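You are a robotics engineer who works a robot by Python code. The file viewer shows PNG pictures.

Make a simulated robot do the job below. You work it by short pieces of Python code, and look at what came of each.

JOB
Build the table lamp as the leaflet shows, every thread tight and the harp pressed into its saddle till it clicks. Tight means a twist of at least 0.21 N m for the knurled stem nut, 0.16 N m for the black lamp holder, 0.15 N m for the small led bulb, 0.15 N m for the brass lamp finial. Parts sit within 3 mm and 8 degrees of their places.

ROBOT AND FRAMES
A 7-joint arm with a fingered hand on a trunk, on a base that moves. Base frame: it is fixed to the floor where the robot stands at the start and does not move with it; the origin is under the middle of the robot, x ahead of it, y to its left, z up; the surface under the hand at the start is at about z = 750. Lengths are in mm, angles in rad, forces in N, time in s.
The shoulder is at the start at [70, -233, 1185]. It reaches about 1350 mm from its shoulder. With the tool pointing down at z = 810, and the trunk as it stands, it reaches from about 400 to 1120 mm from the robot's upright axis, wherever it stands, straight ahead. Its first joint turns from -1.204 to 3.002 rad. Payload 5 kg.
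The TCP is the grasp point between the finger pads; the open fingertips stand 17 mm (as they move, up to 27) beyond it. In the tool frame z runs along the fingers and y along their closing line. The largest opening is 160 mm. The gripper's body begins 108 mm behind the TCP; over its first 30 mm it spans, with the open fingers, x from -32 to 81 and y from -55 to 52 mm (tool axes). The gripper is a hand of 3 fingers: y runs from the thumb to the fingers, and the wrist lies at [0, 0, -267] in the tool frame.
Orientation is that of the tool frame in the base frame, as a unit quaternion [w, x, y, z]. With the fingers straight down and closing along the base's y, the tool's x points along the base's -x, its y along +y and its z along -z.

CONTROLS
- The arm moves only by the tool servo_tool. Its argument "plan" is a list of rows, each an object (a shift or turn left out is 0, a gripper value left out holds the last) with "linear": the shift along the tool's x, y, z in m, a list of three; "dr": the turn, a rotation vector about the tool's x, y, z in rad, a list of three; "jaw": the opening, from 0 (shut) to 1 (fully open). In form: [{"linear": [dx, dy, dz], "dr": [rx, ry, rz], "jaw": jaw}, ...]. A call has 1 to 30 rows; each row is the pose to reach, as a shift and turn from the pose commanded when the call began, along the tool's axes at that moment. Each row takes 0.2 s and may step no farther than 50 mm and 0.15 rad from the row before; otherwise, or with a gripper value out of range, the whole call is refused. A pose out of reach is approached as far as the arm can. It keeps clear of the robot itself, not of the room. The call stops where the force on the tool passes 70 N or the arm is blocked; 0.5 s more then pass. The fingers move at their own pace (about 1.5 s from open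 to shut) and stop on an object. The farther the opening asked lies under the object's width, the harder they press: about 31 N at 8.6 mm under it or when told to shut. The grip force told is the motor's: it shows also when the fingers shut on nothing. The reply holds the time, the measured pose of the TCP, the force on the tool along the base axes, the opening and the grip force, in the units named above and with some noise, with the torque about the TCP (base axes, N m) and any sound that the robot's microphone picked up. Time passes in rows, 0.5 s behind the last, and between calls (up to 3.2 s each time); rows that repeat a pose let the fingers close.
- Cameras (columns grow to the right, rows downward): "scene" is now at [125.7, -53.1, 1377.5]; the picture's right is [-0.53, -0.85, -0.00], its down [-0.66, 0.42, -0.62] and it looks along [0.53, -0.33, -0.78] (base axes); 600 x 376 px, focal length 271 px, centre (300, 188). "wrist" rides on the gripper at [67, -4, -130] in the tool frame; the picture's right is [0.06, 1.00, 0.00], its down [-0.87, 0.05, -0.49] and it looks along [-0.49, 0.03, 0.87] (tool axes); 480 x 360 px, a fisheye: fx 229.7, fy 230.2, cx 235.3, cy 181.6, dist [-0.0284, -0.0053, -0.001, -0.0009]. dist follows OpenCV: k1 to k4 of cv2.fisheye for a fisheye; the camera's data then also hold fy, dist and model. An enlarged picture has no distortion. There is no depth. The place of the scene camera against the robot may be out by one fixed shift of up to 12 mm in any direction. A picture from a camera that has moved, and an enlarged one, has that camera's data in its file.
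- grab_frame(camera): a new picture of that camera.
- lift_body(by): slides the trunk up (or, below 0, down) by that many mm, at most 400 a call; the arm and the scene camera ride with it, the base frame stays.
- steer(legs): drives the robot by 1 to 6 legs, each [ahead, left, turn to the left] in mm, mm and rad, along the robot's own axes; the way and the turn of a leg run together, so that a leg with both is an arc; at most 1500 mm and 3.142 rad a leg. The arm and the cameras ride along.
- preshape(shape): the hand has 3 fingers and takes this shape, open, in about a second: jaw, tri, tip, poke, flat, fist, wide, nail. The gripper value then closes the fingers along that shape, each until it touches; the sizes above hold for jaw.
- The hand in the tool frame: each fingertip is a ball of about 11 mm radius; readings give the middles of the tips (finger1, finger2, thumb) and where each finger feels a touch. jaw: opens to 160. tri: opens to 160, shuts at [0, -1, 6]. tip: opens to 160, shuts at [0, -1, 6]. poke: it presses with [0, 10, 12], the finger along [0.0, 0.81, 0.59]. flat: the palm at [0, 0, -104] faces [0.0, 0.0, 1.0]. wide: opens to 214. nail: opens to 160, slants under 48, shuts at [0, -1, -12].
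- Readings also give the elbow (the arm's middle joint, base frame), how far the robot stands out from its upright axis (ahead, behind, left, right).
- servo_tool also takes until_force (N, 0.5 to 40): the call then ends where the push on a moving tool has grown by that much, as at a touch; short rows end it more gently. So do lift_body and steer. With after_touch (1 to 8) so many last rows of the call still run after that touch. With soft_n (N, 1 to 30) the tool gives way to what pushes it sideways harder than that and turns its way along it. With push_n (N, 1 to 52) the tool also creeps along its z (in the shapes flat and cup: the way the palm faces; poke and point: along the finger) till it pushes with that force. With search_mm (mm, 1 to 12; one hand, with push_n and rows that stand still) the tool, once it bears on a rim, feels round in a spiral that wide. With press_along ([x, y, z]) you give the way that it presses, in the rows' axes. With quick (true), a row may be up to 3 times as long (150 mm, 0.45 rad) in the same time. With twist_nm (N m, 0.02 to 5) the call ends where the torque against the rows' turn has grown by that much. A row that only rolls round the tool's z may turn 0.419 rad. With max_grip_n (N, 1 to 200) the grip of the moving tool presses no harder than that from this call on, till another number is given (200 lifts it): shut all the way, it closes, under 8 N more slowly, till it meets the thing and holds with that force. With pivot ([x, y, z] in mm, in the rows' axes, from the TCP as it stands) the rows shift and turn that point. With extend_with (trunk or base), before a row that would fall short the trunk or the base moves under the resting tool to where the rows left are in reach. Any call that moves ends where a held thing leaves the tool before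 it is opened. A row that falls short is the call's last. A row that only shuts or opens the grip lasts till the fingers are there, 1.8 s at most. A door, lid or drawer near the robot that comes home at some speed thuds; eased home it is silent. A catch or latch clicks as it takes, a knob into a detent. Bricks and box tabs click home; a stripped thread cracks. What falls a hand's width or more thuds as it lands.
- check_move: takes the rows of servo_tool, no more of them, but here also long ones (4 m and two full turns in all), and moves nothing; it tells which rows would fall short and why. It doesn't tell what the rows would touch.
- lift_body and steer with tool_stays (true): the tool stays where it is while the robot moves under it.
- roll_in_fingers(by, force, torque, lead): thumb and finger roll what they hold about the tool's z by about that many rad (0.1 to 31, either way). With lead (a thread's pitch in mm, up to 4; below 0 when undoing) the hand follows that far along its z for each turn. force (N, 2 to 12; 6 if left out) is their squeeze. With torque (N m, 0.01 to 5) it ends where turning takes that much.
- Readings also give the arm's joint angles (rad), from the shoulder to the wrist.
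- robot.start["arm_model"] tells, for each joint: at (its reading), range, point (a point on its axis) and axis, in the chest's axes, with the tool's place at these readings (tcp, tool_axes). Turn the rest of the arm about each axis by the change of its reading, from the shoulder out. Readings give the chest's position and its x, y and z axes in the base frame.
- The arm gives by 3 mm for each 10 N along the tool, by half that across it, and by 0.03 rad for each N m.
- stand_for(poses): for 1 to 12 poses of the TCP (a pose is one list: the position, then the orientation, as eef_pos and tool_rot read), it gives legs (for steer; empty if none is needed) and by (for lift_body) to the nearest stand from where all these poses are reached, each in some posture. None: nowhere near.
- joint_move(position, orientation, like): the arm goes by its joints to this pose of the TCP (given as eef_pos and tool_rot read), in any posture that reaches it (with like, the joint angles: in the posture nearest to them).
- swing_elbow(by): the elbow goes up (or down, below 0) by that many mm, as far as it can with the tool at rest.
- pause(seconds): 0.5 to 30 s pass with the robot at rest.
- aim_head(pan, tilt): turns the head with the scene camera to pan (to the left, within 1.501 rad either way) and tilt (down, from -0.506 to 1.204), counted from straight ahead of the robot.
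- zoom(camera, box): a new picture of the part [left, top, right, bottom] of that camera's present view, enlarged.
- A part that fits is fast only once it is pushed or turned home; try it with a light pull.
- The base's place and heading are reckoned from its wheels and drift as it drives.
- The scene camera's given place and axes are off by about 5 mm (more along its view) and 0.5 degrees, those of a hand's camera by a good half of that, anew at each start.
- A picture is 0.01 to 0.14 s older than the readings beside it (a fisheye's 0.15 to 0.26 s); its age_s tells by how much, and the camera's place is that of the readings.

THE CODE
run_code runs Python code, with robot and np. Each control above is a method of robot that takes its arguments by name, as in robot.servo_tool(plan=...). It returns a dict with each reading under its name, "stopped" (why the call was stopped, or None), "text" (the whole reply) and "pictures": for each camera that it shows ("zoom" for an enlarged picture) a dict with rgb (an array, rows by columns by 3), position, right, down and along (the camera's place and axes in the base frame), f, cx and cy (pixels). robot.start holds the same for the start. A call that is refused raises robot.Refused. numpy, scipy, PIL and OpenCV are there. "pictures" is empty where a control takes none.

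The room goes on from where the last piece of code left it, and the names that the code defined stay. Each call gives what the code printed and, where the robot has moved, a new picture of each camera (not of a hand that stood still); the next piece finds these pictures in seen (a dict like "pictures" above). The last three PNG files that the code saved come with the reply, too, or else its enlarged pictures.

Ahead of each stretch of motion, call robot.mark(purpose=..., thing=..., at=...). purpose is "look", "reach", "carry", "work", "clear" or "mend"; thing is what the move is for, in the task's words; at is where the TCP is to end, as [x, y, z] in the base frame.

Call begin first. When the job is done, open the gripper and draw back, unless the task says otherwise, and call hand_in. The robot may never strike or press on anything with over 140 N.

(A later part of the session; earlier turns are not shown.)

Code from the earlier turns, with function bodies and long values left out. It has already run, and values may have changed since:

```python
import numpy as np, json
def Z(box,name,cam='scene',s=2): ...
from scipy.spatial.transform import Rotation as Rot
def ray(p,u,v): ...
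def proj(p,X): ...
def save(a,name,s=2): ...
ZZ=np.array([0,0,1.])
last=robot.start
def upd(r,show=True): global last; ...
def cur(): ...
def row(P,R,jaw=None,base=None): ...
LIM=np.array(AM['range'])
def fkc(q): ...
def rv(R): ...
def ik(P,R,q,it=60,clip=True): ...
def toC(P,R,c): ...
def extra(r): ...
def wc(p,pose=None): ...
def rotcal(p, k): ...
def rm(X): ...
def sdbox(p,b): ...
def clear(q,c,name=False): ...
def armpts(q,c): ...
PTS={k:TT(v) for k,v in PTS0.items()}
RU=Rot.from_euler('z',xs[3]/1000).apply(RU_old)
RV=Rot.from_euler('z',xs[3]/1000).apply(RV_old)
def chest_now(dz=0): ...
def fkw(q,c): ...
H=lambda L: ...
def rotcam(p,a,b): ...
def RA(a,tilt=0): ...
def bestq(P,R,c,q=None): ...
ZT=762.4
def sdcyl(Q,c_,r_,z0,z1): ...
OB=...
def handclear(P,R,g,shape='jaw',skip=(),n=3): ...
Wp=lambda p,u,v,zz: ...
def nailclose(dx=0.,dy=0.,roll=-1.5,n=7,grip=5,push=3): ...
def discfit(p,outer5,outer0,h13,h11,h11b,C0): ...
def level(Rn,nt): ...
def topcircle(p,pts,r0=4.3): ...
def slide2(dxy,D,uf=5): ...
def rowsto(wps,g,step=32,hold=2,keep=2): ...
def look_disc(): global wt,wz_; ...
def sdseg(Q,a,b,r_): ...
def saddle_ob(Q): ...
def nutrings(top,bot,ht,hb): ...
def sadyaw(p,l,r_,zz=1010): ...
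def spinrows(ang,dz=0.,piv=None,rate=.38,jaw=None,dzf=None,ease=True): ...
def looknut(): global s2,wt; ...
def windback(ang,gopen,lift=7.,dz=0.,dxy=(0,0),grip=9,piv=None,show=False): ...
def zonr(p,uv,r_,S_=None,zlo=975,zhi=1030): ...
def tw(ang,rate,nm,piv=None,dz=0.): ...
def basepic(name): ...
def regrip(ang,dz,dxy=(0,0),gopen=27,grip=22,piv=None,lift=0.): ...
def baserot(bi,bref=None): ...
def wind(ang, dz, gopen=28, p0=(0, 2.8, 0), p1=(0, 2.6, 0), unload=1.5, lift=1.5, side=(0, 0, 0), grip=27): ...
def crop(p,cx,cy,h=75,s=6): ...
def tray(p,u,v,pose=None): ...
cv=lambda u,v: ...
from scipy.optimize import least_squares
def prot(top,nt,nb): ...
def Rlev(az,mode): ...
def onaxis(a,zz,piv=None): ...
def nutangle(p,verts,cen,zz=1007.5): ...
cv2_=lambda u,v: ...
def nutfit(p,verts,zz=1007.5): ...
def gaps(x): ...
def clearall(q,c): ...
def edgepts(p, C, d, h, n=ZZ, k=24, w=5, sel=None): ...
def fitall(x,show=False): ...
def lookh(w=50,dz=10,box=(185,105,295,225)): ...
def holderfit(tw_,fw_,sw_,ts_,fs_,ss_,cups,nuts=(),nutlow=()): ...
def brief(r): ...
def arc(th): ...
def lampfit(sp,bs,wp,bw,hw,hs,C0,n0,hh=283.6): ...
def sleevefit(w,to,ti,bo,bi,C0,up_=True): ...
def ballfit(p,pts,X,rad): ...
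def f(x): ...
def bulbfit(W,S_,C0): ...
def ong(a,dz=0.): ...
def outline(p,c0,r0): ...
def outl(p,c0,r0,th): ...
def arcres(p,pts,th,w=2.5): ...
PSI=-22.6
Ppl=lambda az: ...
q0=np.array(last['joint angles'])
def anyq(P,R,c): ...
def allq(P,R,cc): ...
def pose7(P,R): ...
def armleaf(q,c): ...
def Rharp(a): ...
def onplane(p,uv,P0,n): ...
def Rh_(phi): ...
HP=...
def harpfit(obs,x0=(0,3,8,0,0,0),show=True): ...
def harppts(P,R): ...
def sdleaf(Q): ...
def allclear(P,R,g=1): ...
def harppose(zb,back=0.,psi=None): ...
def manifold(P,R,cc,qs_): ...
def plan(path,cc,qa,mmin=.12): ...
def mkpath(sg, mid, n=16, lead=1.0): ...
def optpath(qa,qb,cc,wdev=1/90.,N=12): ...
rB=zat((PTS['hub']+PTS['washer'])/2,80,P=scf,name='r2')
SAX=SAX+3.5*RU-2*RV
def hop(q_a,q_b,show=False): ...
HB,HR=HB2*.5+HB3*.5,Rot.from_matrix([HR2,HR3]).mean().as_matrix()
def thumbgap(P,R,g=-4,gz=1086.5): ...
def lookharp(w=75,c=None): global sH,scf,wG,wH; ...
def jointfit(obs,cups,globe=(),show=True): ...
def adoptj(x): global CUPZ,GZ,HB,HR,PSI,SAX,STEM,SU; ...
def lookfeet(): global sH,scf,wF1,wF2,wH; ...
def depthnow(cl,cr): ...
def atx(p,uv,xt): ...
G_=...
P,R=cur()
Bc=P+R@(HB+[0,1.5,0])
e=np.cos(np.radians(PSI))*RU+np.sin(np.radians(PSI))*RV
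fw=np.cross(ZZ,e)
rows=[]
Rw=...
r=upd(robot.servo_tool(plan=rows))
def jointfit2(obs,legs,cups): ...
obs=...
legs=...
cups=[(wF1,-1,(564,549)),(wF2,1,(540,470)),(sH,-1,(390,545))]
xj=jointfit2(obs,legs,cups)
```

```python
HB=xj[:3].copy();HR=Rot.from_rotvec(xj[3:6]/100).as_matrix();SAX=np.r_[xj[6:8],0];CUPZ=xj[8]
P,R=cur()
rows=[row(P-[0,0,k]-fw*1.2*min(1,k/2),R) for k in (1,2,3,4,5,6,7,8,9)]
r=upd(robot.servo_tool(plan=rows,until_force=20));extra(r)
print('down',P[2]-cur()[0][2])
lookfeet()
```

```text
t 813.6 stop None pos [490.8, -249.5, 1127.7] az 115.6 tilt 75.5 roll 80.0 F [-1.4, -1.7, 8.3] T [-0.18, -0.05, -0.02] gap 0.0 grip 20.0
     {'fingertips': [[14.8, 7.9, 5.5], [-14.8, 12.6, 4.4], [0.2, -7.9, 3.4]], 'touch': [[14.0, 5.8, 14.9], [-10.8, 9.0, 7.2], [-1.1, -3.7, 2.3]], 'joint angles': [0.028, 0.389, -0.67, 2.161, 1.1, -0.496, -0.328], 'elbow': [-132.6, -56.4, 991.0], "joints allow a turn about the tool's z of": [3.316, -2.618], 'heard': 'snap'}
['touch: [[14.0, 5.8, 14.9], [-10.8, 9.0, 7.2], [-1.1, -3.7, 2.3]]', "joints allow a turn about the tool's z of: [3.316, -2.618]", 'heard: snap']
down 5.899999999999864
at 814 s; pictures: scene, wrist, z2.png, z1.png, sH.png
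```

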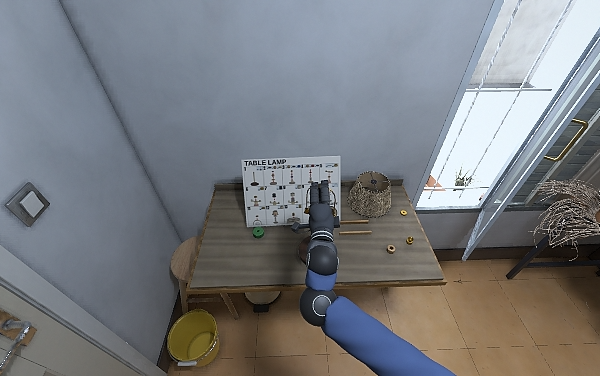

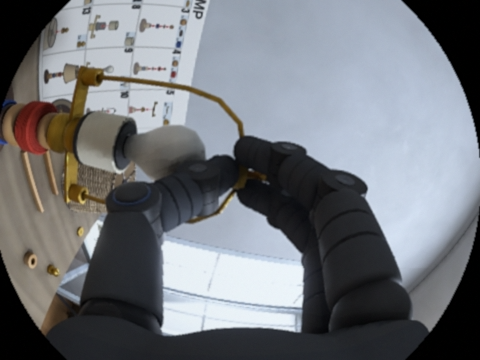

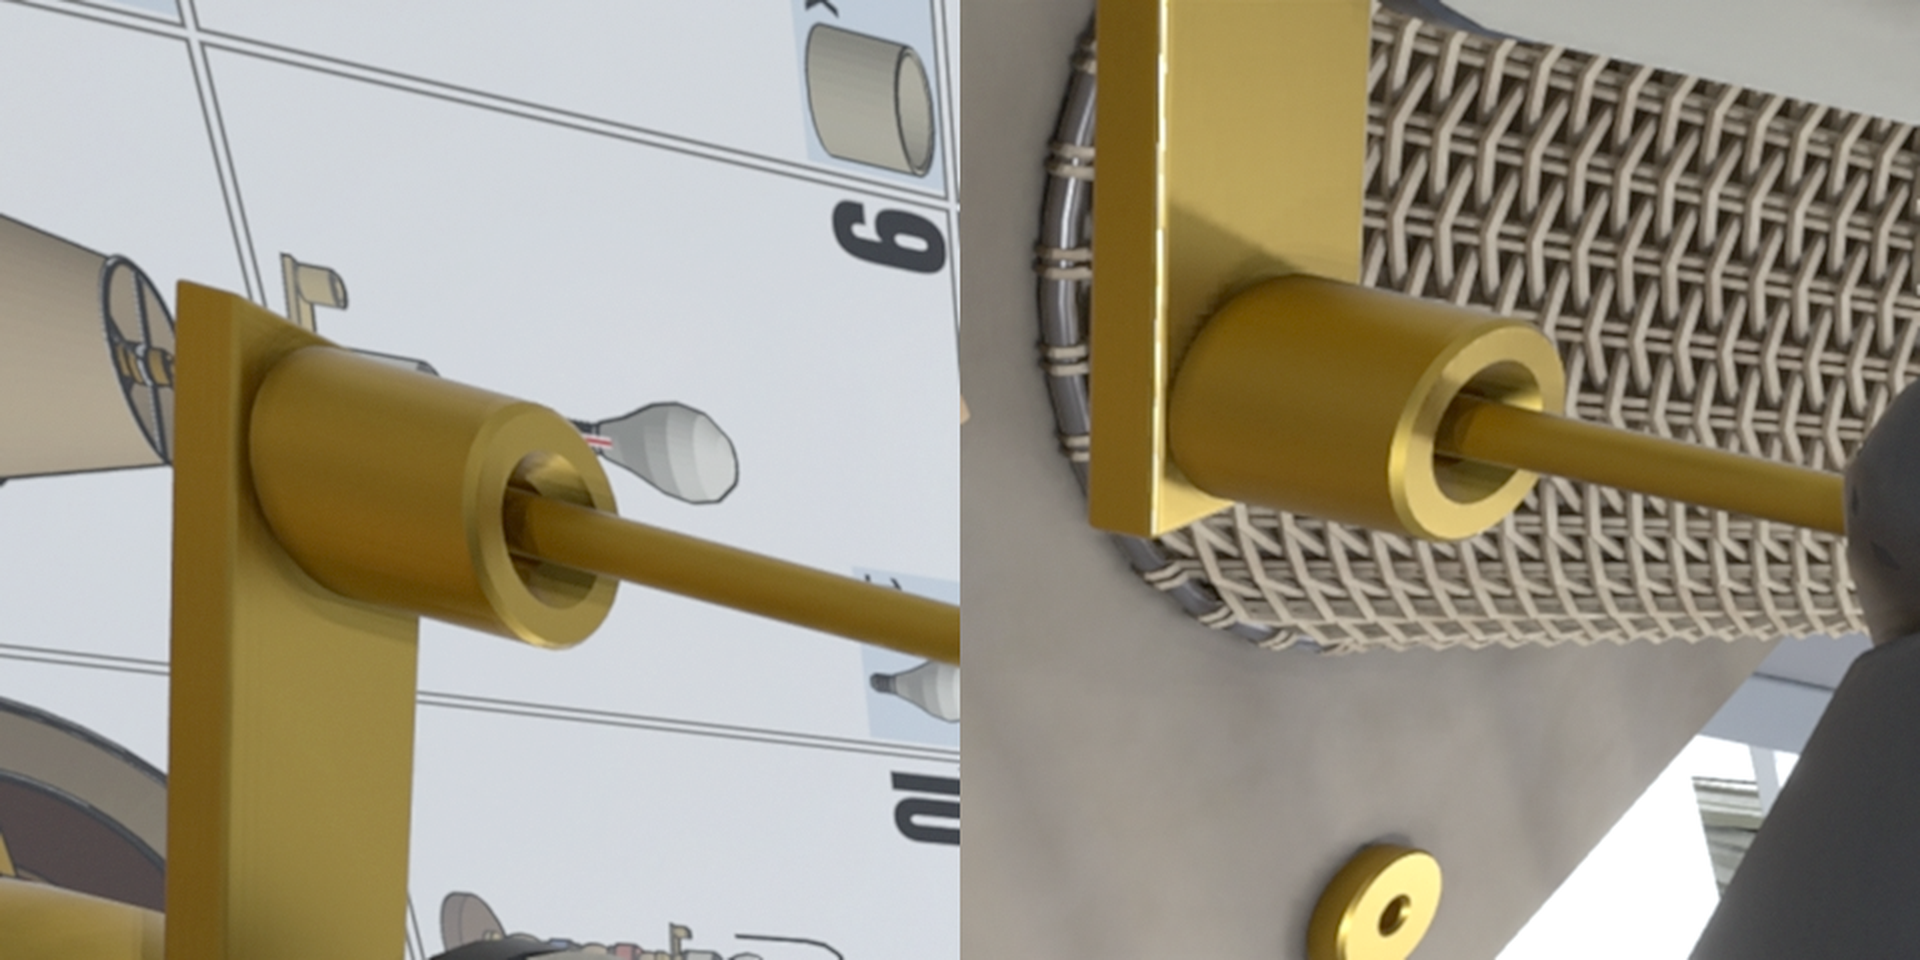

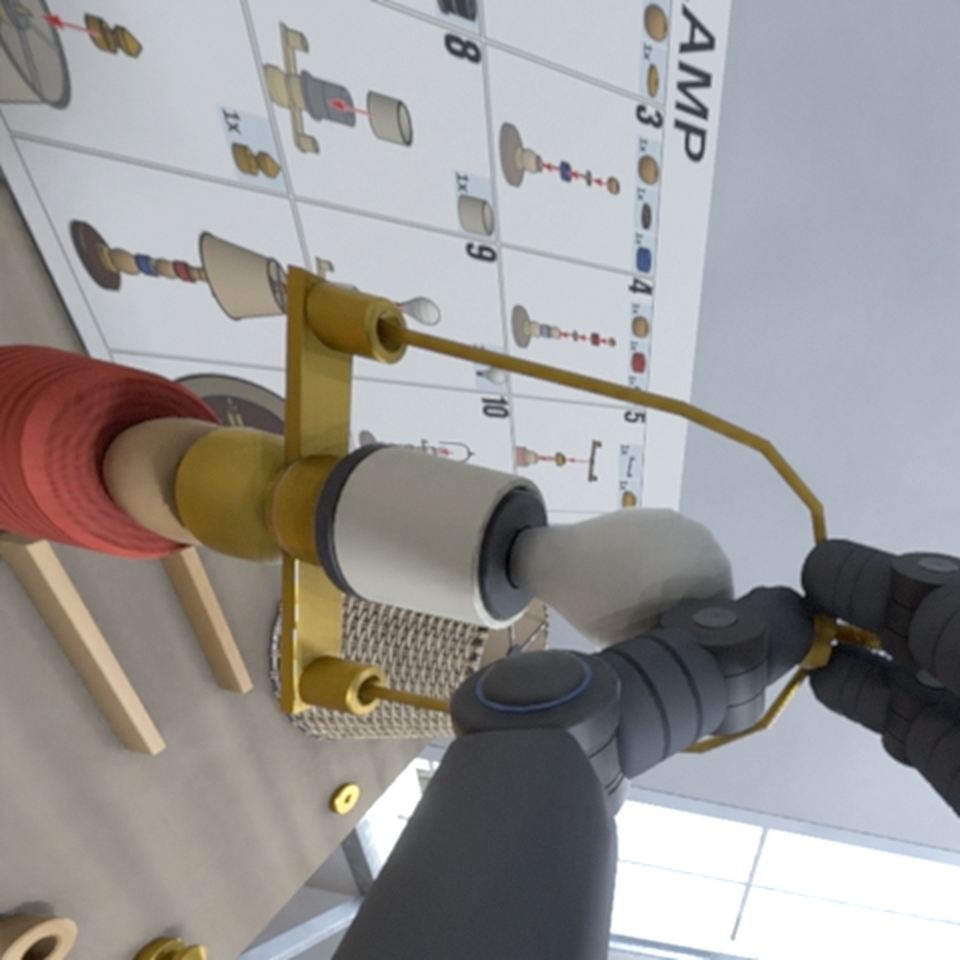

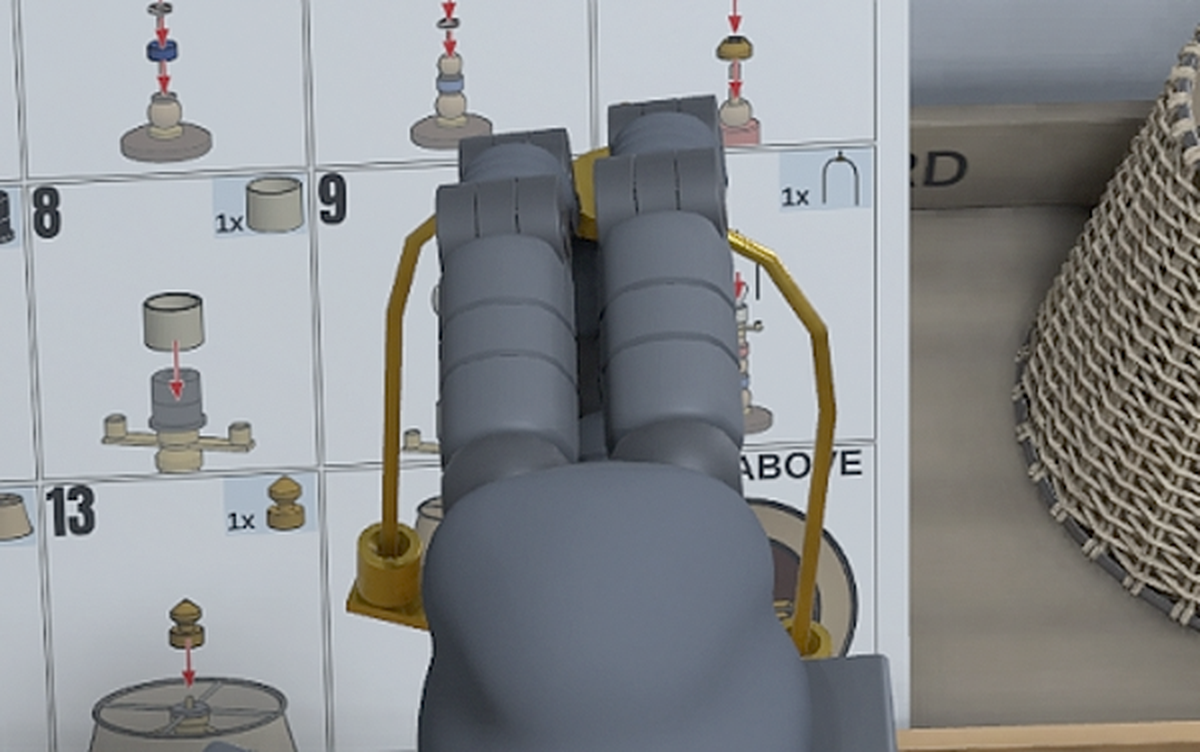

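```python
P,R=cur()
rows=[row(P+[0,0,k],R) for k in (1.5,3,4,4.8,5.5)]+[row(P+[0,0,5.5],R)]*3
r=upd(robot.servo_tool(plan=rows,until_force=15));extra(r)
print('up',cur()[0][2]-P[2])
lookfeet()
```

```text
t 815.4 stop None pos [490.4, -250.2, 1129.1] az 114.3 tilt 74.0 roll 79.8 F [-1.4, 0.4, -4.4] T [-0.06, -0.03, -0.02] gap 0.0 grip 20.2
     {'mean force': [-1.27, 0.33, -3.36], 'fingertips': [[15.2, 7.0, 5.9], [-14.9, 11.6, 5.1], [-0.1, -9.6, 4.2]], 'touch': [[14.3, 4.9, 15.0], [-11.3, 7.2, 7.0], [-0.2, -0.9, 3.7]], 'joint angles': [0.028, 0.387, -0.668, 2.168, 1.1, -0.506, -0.337], 'elbow': [-134.0, -58.4, 991.2], "joints allow a turn about the tool's z of": [3.491, -2.618]}
['mean force: [-1.27, 0.33, -3.36]', 'touch: [[14.3, 4.9, 15.0], [-11.3, 7.2, 7.0], [-0.2, -0.9, 3.7]]', "joints allow a turn about the tool's z of: [3.491, -2.618]"]
up 1.3999999999998636
at 815 s; pictures: scene, wrist, z2.png, z1.png, sH.png
```

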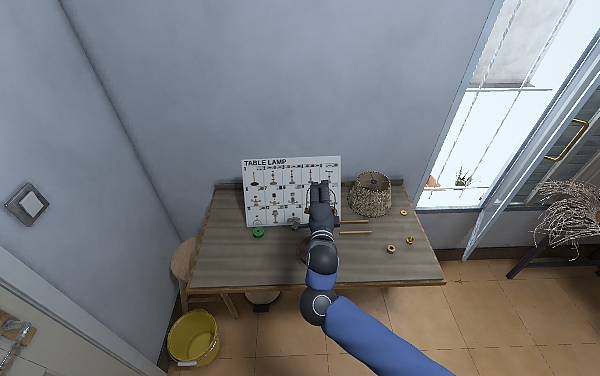

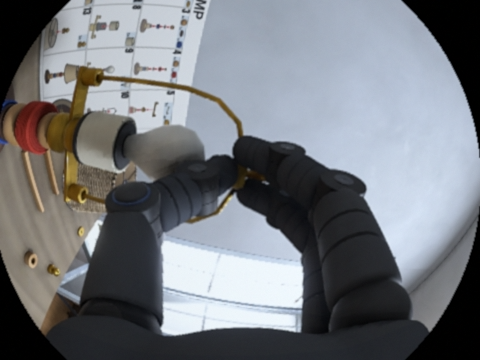

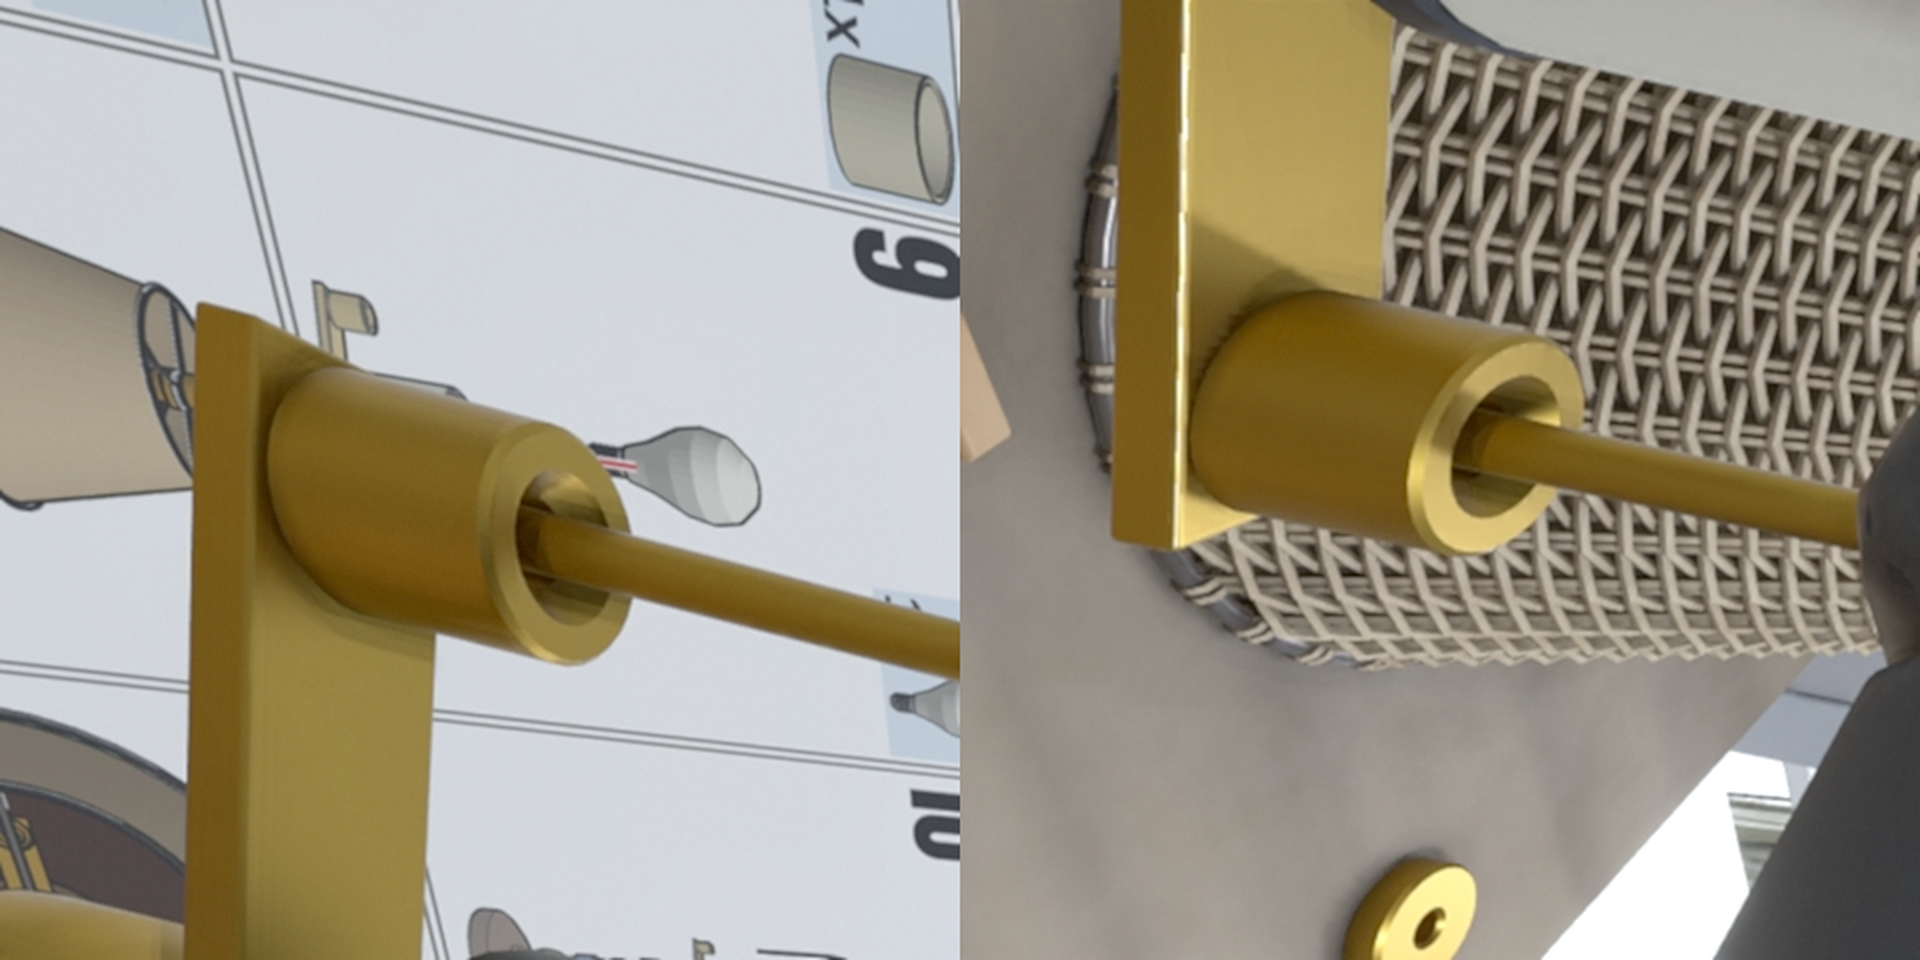

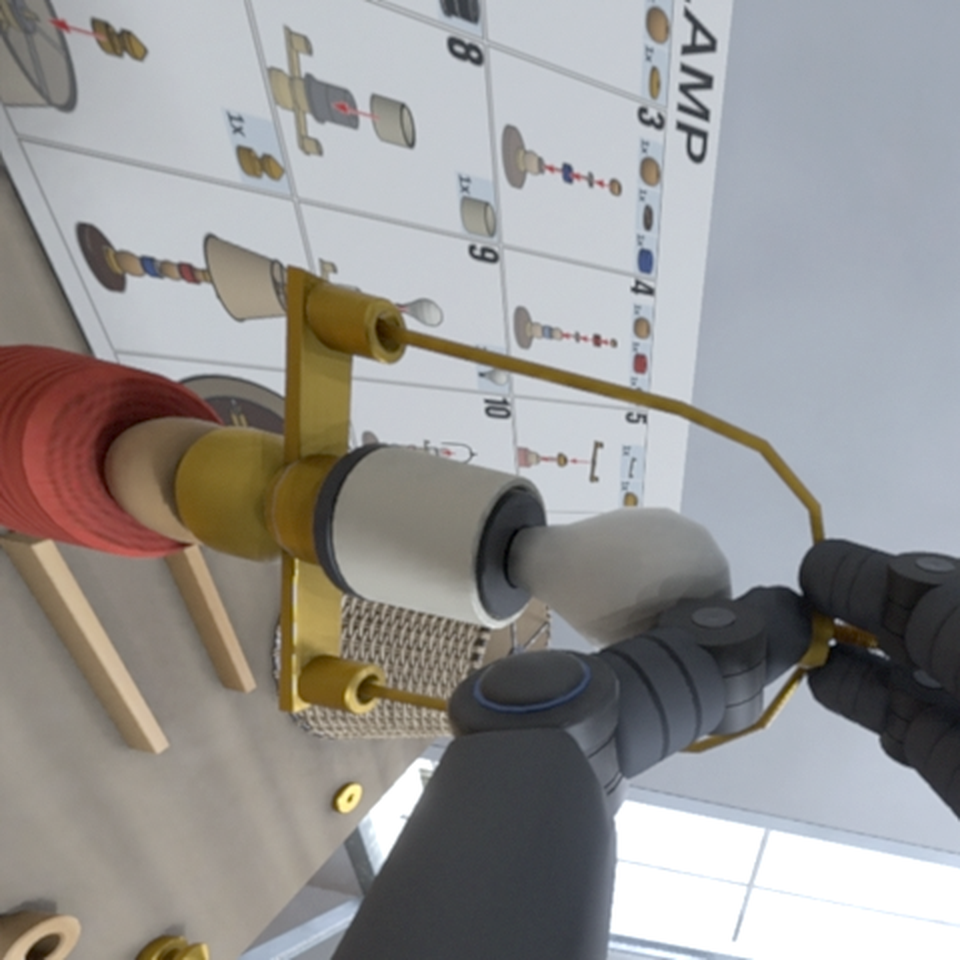

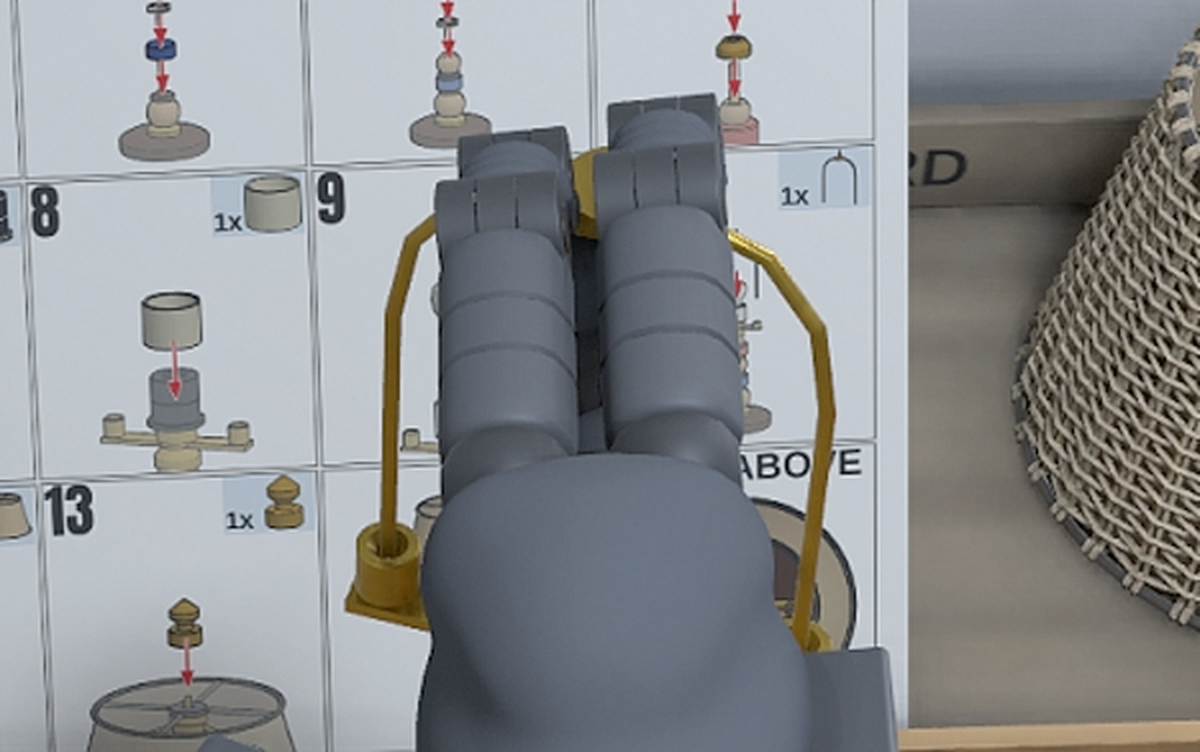

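```python
P,R=cur()
robot.mark(purpose='clear',thing='harp',at=[float(v) for v in P-fw*70])
rows=[row(P+[0,0,1.2]-fw*.3,R,jaw=6/160),row(P+[0,0,2.2]-fw*.5,R,jaw=6/160)]+[row(P+[0,0,2.2]-fw*.5,R,jaw=6/160)]*2
r=upd(robot.servo_tool(plan=rows));extra(r)
wG=wc(Z([170,125,280,215],'z2','wrist',s=2));save(np.clip((wG['rgb']/255.)**.5*280,0,255),'z2',2)
```

```text
t 816.7 stop None pos [490.4, -249.3, 1132.1] az 113.4 tilt 73.2 roll 80.1 F [-1.5, -1.4, 0.1] T [0.04, -0.02, -0.03] gap 6.3 grip 0.0
     {'mean force': [-1.58, -1.08, -0.1], 'fingertips': [[14.4, 11.0, 6.1], [-15.0, 13.7, 4.4], [0.3, -12.1, 4.0]], 'touch': [None, [-6.9, 13.6, 9.4], [0.2, -15.7, 2.6]], 'joint angles': [0.03, 0.382, -0.667, 2.171, 1.105, -0.51, -0.346], 'elbow': [-129.7, -56.6, 992.6], "joints allow a turn about the tool's z of": [3.491, -2.618]}
['mean force: [-1.58, -1.08, -0.1]', 'touch: [-, [-6.9, 13.6, 9.4], [0.2, -15.7, 2.6]]', "joints allow a turn about the tool's z of: [3.491, -2.618]"]
at 817 s; pictures: scene, wrist, z2.png
```

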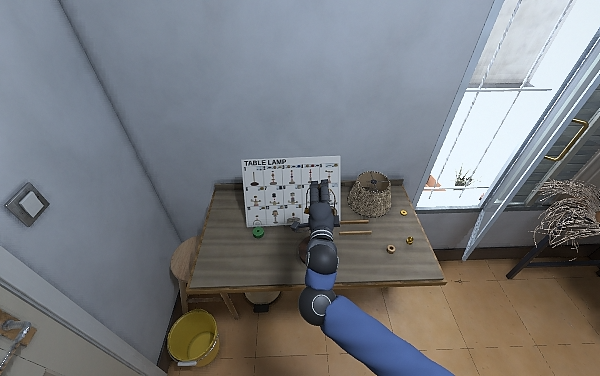

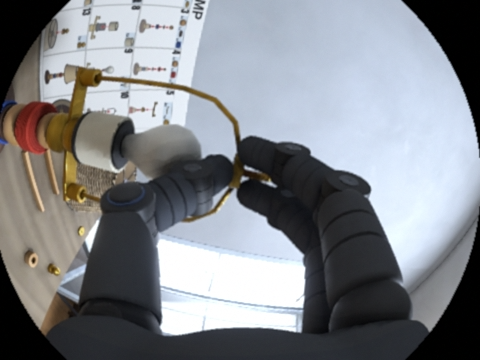

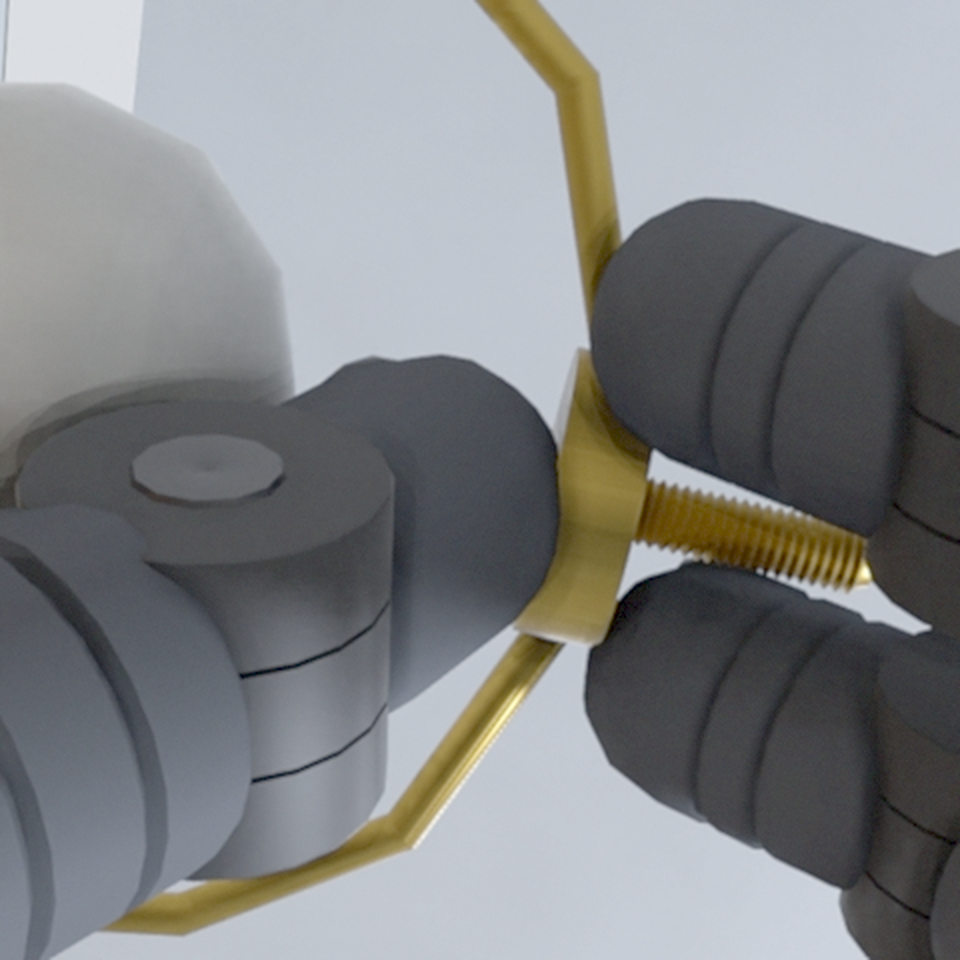

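```python
P,R=cur();bk=-R[:,2]*[1,1,0];bk/=np.linalg.norm(bk);side=-R[:,0]*[1,1,0]
rows=[row(P+bk*k+side*min(1,k/3)*.8-[0,0,min(k,10)*.08],R) for k in (1.5,4,8,13,19,26)]
r=upd(robot.servo_tool(plan=rows,until_force=4));extra(r)
wG=wc(Z([45,45,290,250],'z2','wrist',s=2));save(np.clip((wG['rgb']/255.)**.6*280,0,255),'z2',2)
```

```text
t 818.5 stop None pos [471.9, -230.2, 1130.0] az 113.4 tilt 73.1 roll 80.0 F [0.5, 0.4, 0.1] T [0.03, -0.01, -0.02] gap 6.6 grip 0.1
     {'fingertips': [[14.3, 12.4, 5.8], [-14.7, 12.8, 5.9], [0.7, -14.8, 3.7]], 'joint angles': [-0.005, 0.382, -0.688, 2.208, 1.133, -0.482, -0.375], 'elbow': [-142.7, -45.5, 991.8], "joints allow a turn about the tool's z of": [3.316, -2.618]}
["joints allow a turn about the tool's z of: [3.316, -2.618]"]
at 818 s; pictures: scene, wrist, z2.png
```

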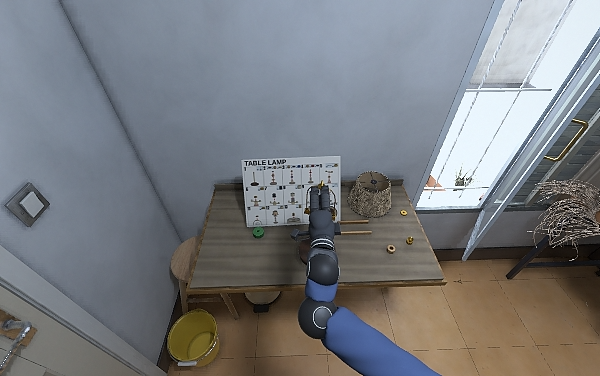

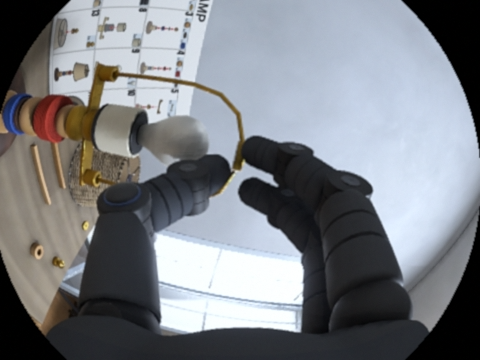

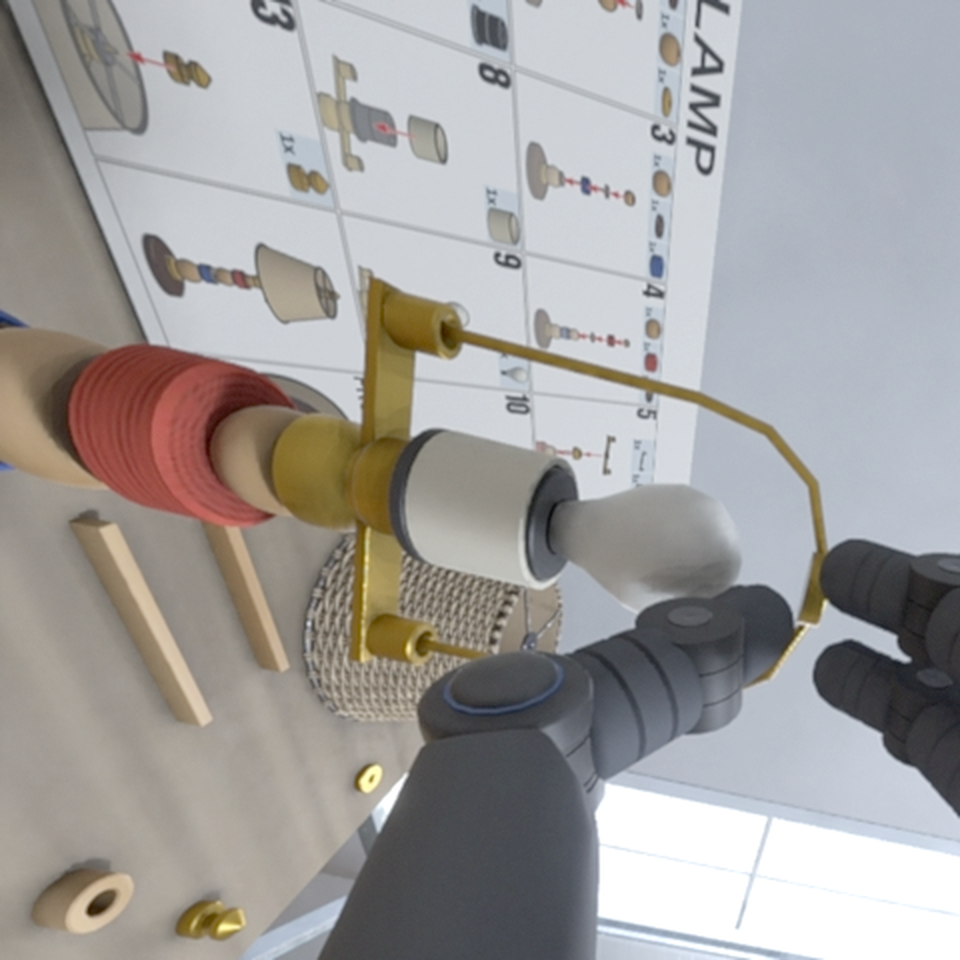

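```python
STEM=np.r_[SAX[:2],1019.];SU=rm(SAX)[:2];LTOP=1157
def sdharp(Q):
    e=np.array([np.cos(np.radians(PSI)),np.sin(np.radians(PSI))]);d=Q[:,:2]-SU;L=np.stack([d@e,d@[-e[1],e[0]],Q[:,2]],1)
    return np.minimum(sdbox(L,([-57,-8,992],[57,8,1100])),sdbox(L,([-48,-3,1000],[48,3,1130])))
OB['saddle']=sdharp
OB['lamp']=lambda Q:np.minimum(np.minimum(sdcyl(Q,SU,76,ZT,789),sdcyl(Q,SU,29,ZT,1107)),np.minimum(sdcyl(Q,SU,12,1127,1136),sdcyl(Q,SU,3,1127,LTOP)))
cc=chest_now();qa=np.array(last['joint angles']);P,R=cur()
WA=Wp(rotcal(rB,'s'),838,617,769.4);print(WA,PTS['washer'],rm(WA))
Rw_=RA(-30);Pw=np.r_[WA[:2],900]
m,qb=bestq(Pw,Rw_,cc,q0);print(m,qb.round(2))
def armobs(q,cc):
    S=armpts(q,cc);Q=rm(S[:,:3]);return min([(round(float((OB[k](Q)-S[:,3]).min())),k) for k in('lamp','saddle','shade','leaflet','wall','board')]+[(clearall(q,cc)['sash'],'sash')])
q1_,ok=ik(*toC(P+bk*45+RU*15,R,cc),qa)
def optpath2(qa,qb,cc,N=8):
    S=np.linspace(0,1,N+2)[1:-1];Q0=np.array([qa+(qb-qa)*s for s in S])
    def f(x):
        Q=np.vstack([qa,x.reshape(-1,7),qb]);F=[fkw(q,cc) for q in Q];Pp_=np.array([f_[0] for f_ in F]);out=[np.diff(Q,axis=0).ravel()*1.5,np.diff(Pp_,axis=0).ravel()/150]
        out.append(np.array([np.linalg.norm(rv(F[i][1].T@F[i+1][1])) for i in range(N+1)])*1.5)
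        out.append(np.maximum(.25-np.minimum(Q[1:-1]-LIM[:,0],LIM[:,1]-Q[1:-1]),0).ravel()*6)
        out.append(np.array([max(0,75-handclear(p,Rr,20,n=1)[0][0])/25 for p,Rr in F[1:-1]]))
        out.append(np.maximum(np.linspace(120,220,N)-np.linalg.norm((Pp_[1:-1]-SAX)[:,:2],axis=1),0)/40)
        return np.concatenate(out)
    rr=least_squares(f,Q0.ravel(),max_nfev=15,diff_step=1e-2);return np.vstack([qa,rr.x.reshape(-1,7),qb])
Qo=optpath2(q1_,qb,cc)
for q in Qo:
    p,Rr=fkw(q,cc);print(q.round(2),rm(p).round(),'zt',np.round([Rr[:,2]@RU,Rr[:,2]@RV,Rr[2,2]],1),handclear(p,Rr,20,n=1),armobs(q,cc),clear(q,cc,True),'elbow',rm(fkc(q)[2][3]@cc[1].T+cc[0]).round())
def hop2(q_a,q_b,g=20):
    pa=fkw(q_a,cc)[0];pb=fkw(q_b,cc)[0];d=(pb-pa)/np.linalg.norm(pb-pa);out=[]
    for s in np.linspace(0,1,17):
        q=q_a+(q_b-q_a)*s;p,Rr=fkw(q,cc);out.append((handclear(p,Rr,g,n=1)[0],armobs(q,cc),round(np.linalg.norm(np.cross(p-pa,d))),round(p[2]-min(pa[2],pb[2]))))
    return min(o[0] for o in out),min(o[1] for o in out),max(o[2] for o in out),min(o[3] for o in out)
print('direct',hop2(q1_,qb))
for k in (3,4,5,6):print(k,hop2(q1_,Qo[k]),hop2(Qo[k],qb))
```

```text
[ 331.89 -696.39  769.4 ] [ 337.91 -697.28  769.12] [907.2  358.97 769.4 ]
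0.4408094327971792 [ 1.44  0.82 -2.1   0.84 -1.03  0.34 -0.72]
[-0.08  0.41 -0.7   2.27  1.16 -0.44 -0.39] [ 483.   94. 1130.] zt [ 0.1  1.  -0.1] [(38.3, 'lamp')] (223, 'lamp') (108, 'self') elbow [ 785. -472.  996.]
[ 0.03  0.47 -0.86  2.1   0.93 -0.36 -0.42] [ 356.  120. 1080.] zt [-0.2  1.   0. ] [(72.2, 'saddle')] (205, 'lamp') (80, 'ours') elbow [ 805. -412. 1010.]
[ 0.21  0.57 -0.99  1.91  0.7  -0.29 -0.46] [ 286.  168. 1030.] zt [-0.4  0.9  0. ] [(74.8, 'saddle')] (152, 'lamp') (13, 'ours') elbow [ 833. -325. 1046.]
[ 0.41  0.63 -1.13  1.76  0.46 -0.2  -0.49] [234. 203. 982.] zt [-0.6  0.8 -0.1] [(81.3, 'saddle')] (101, 'lamp') (-52, 'ours') elbow [ 846. -241. 1093.]
[ 0.61  0.63 -1.27  1.62  0.22 -0.11 -0.53] [182. 225. 946.] zt [-0.8  0.6 -0.2] [(73.2, 'saddle')] (61, 'lamp') (-109, 'ours') elbow [ 831. -165. 1139.]
[ 0.85  0.6  -1.4   1.46 -0.07  0.04 -0.56] [151. 271. 936.] zt [-0.9  0.4 -0.3] [(62.3, 'leaflet')] (-35, 'lamp') (-85, 'ours') elbow [ 799.  -82. 1205.]
[ 1.09  0.72 -1.57  1.3  -0.34  0.1  -0.59] [350. 388. 910.] zt [-0.7  0.4 -0.6] [(-18.0, 'leaflet')] (48, 'lamp') (-47, 'ours') elbow [ 847.  -42. 1316.]
[ 1.29  0.84 -1.73  1.21 -0.57  0.21 -0.62] [554. 431. 941.] zt [-0.5  0.3 -0.8] [(-12.6, 'leaflet')] (62, 'leaflet') (19, 'ours') elbow [ 900.  -45. 1405.]
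[ 1.44  0.87 -1.82  1.04 -0.86  0.29 -0.67] [725. 448. 988.] zt [-0.3  0.2 -0.9] [(66.4, 'shade')] (163, 'wall') (91, 'ours') elbow [ 912.  -42. 1460.]
[ 1.44  0.82 -2.1   0.84 -1.03  0.34 -0.72] [907. 359. 900.] zt [-0.  0. -1.] [(71.4, 'shade')] (192, 'shade') (20, 'ours') elbow [ 890.  -29. 1451.]
direct ((-45.3, 'board'), (-54, 'lamp'), 434, -161)
3 ((24.5, 'lamp'), (101, 'lamp'), 61, 0) ((-50.6, 'lamp'), (-57, 'lamp'), 216, -160)
4 ((25.3, 'lamp'), (61, 'lamp'), 102, 0) ((-30.3, 'board'), (-67, 'lamp'), 174, -143)
5 ((26.2, 'lamp'), (-35, 'lamp'), 150, 0) ((-18.0, 'leaflet'), (-70, 'lamp'), 132, -105)
6 ((-18.0, 'leaflet'), (-57, 'lamp'), 274, 0) ((-25.0, 'leaflet'), (16, 'leaflet'), 69, -59)
at 818 s; pictures: none, as the robot has not moved
```

```python
print(LIM)
p=robot.grab_frame(camera='scene')['pictures']['scene'];save(p['rgb'],'s0',2)
p=robot.grab_frame(camera='wrist')['pictures']['wrist'];save(p['rgb'],'w0',2)
```

```text
[[-1.15  2.97]
 [-0.4   2.57]
 [-2.57  2.57]
 [ 0.03  2.51]
 [-1.47  1.47]
 [-2.01  2.01]
 [-3.    3.  ]]
at 818 s; pictures: s0.png, w0.png
```

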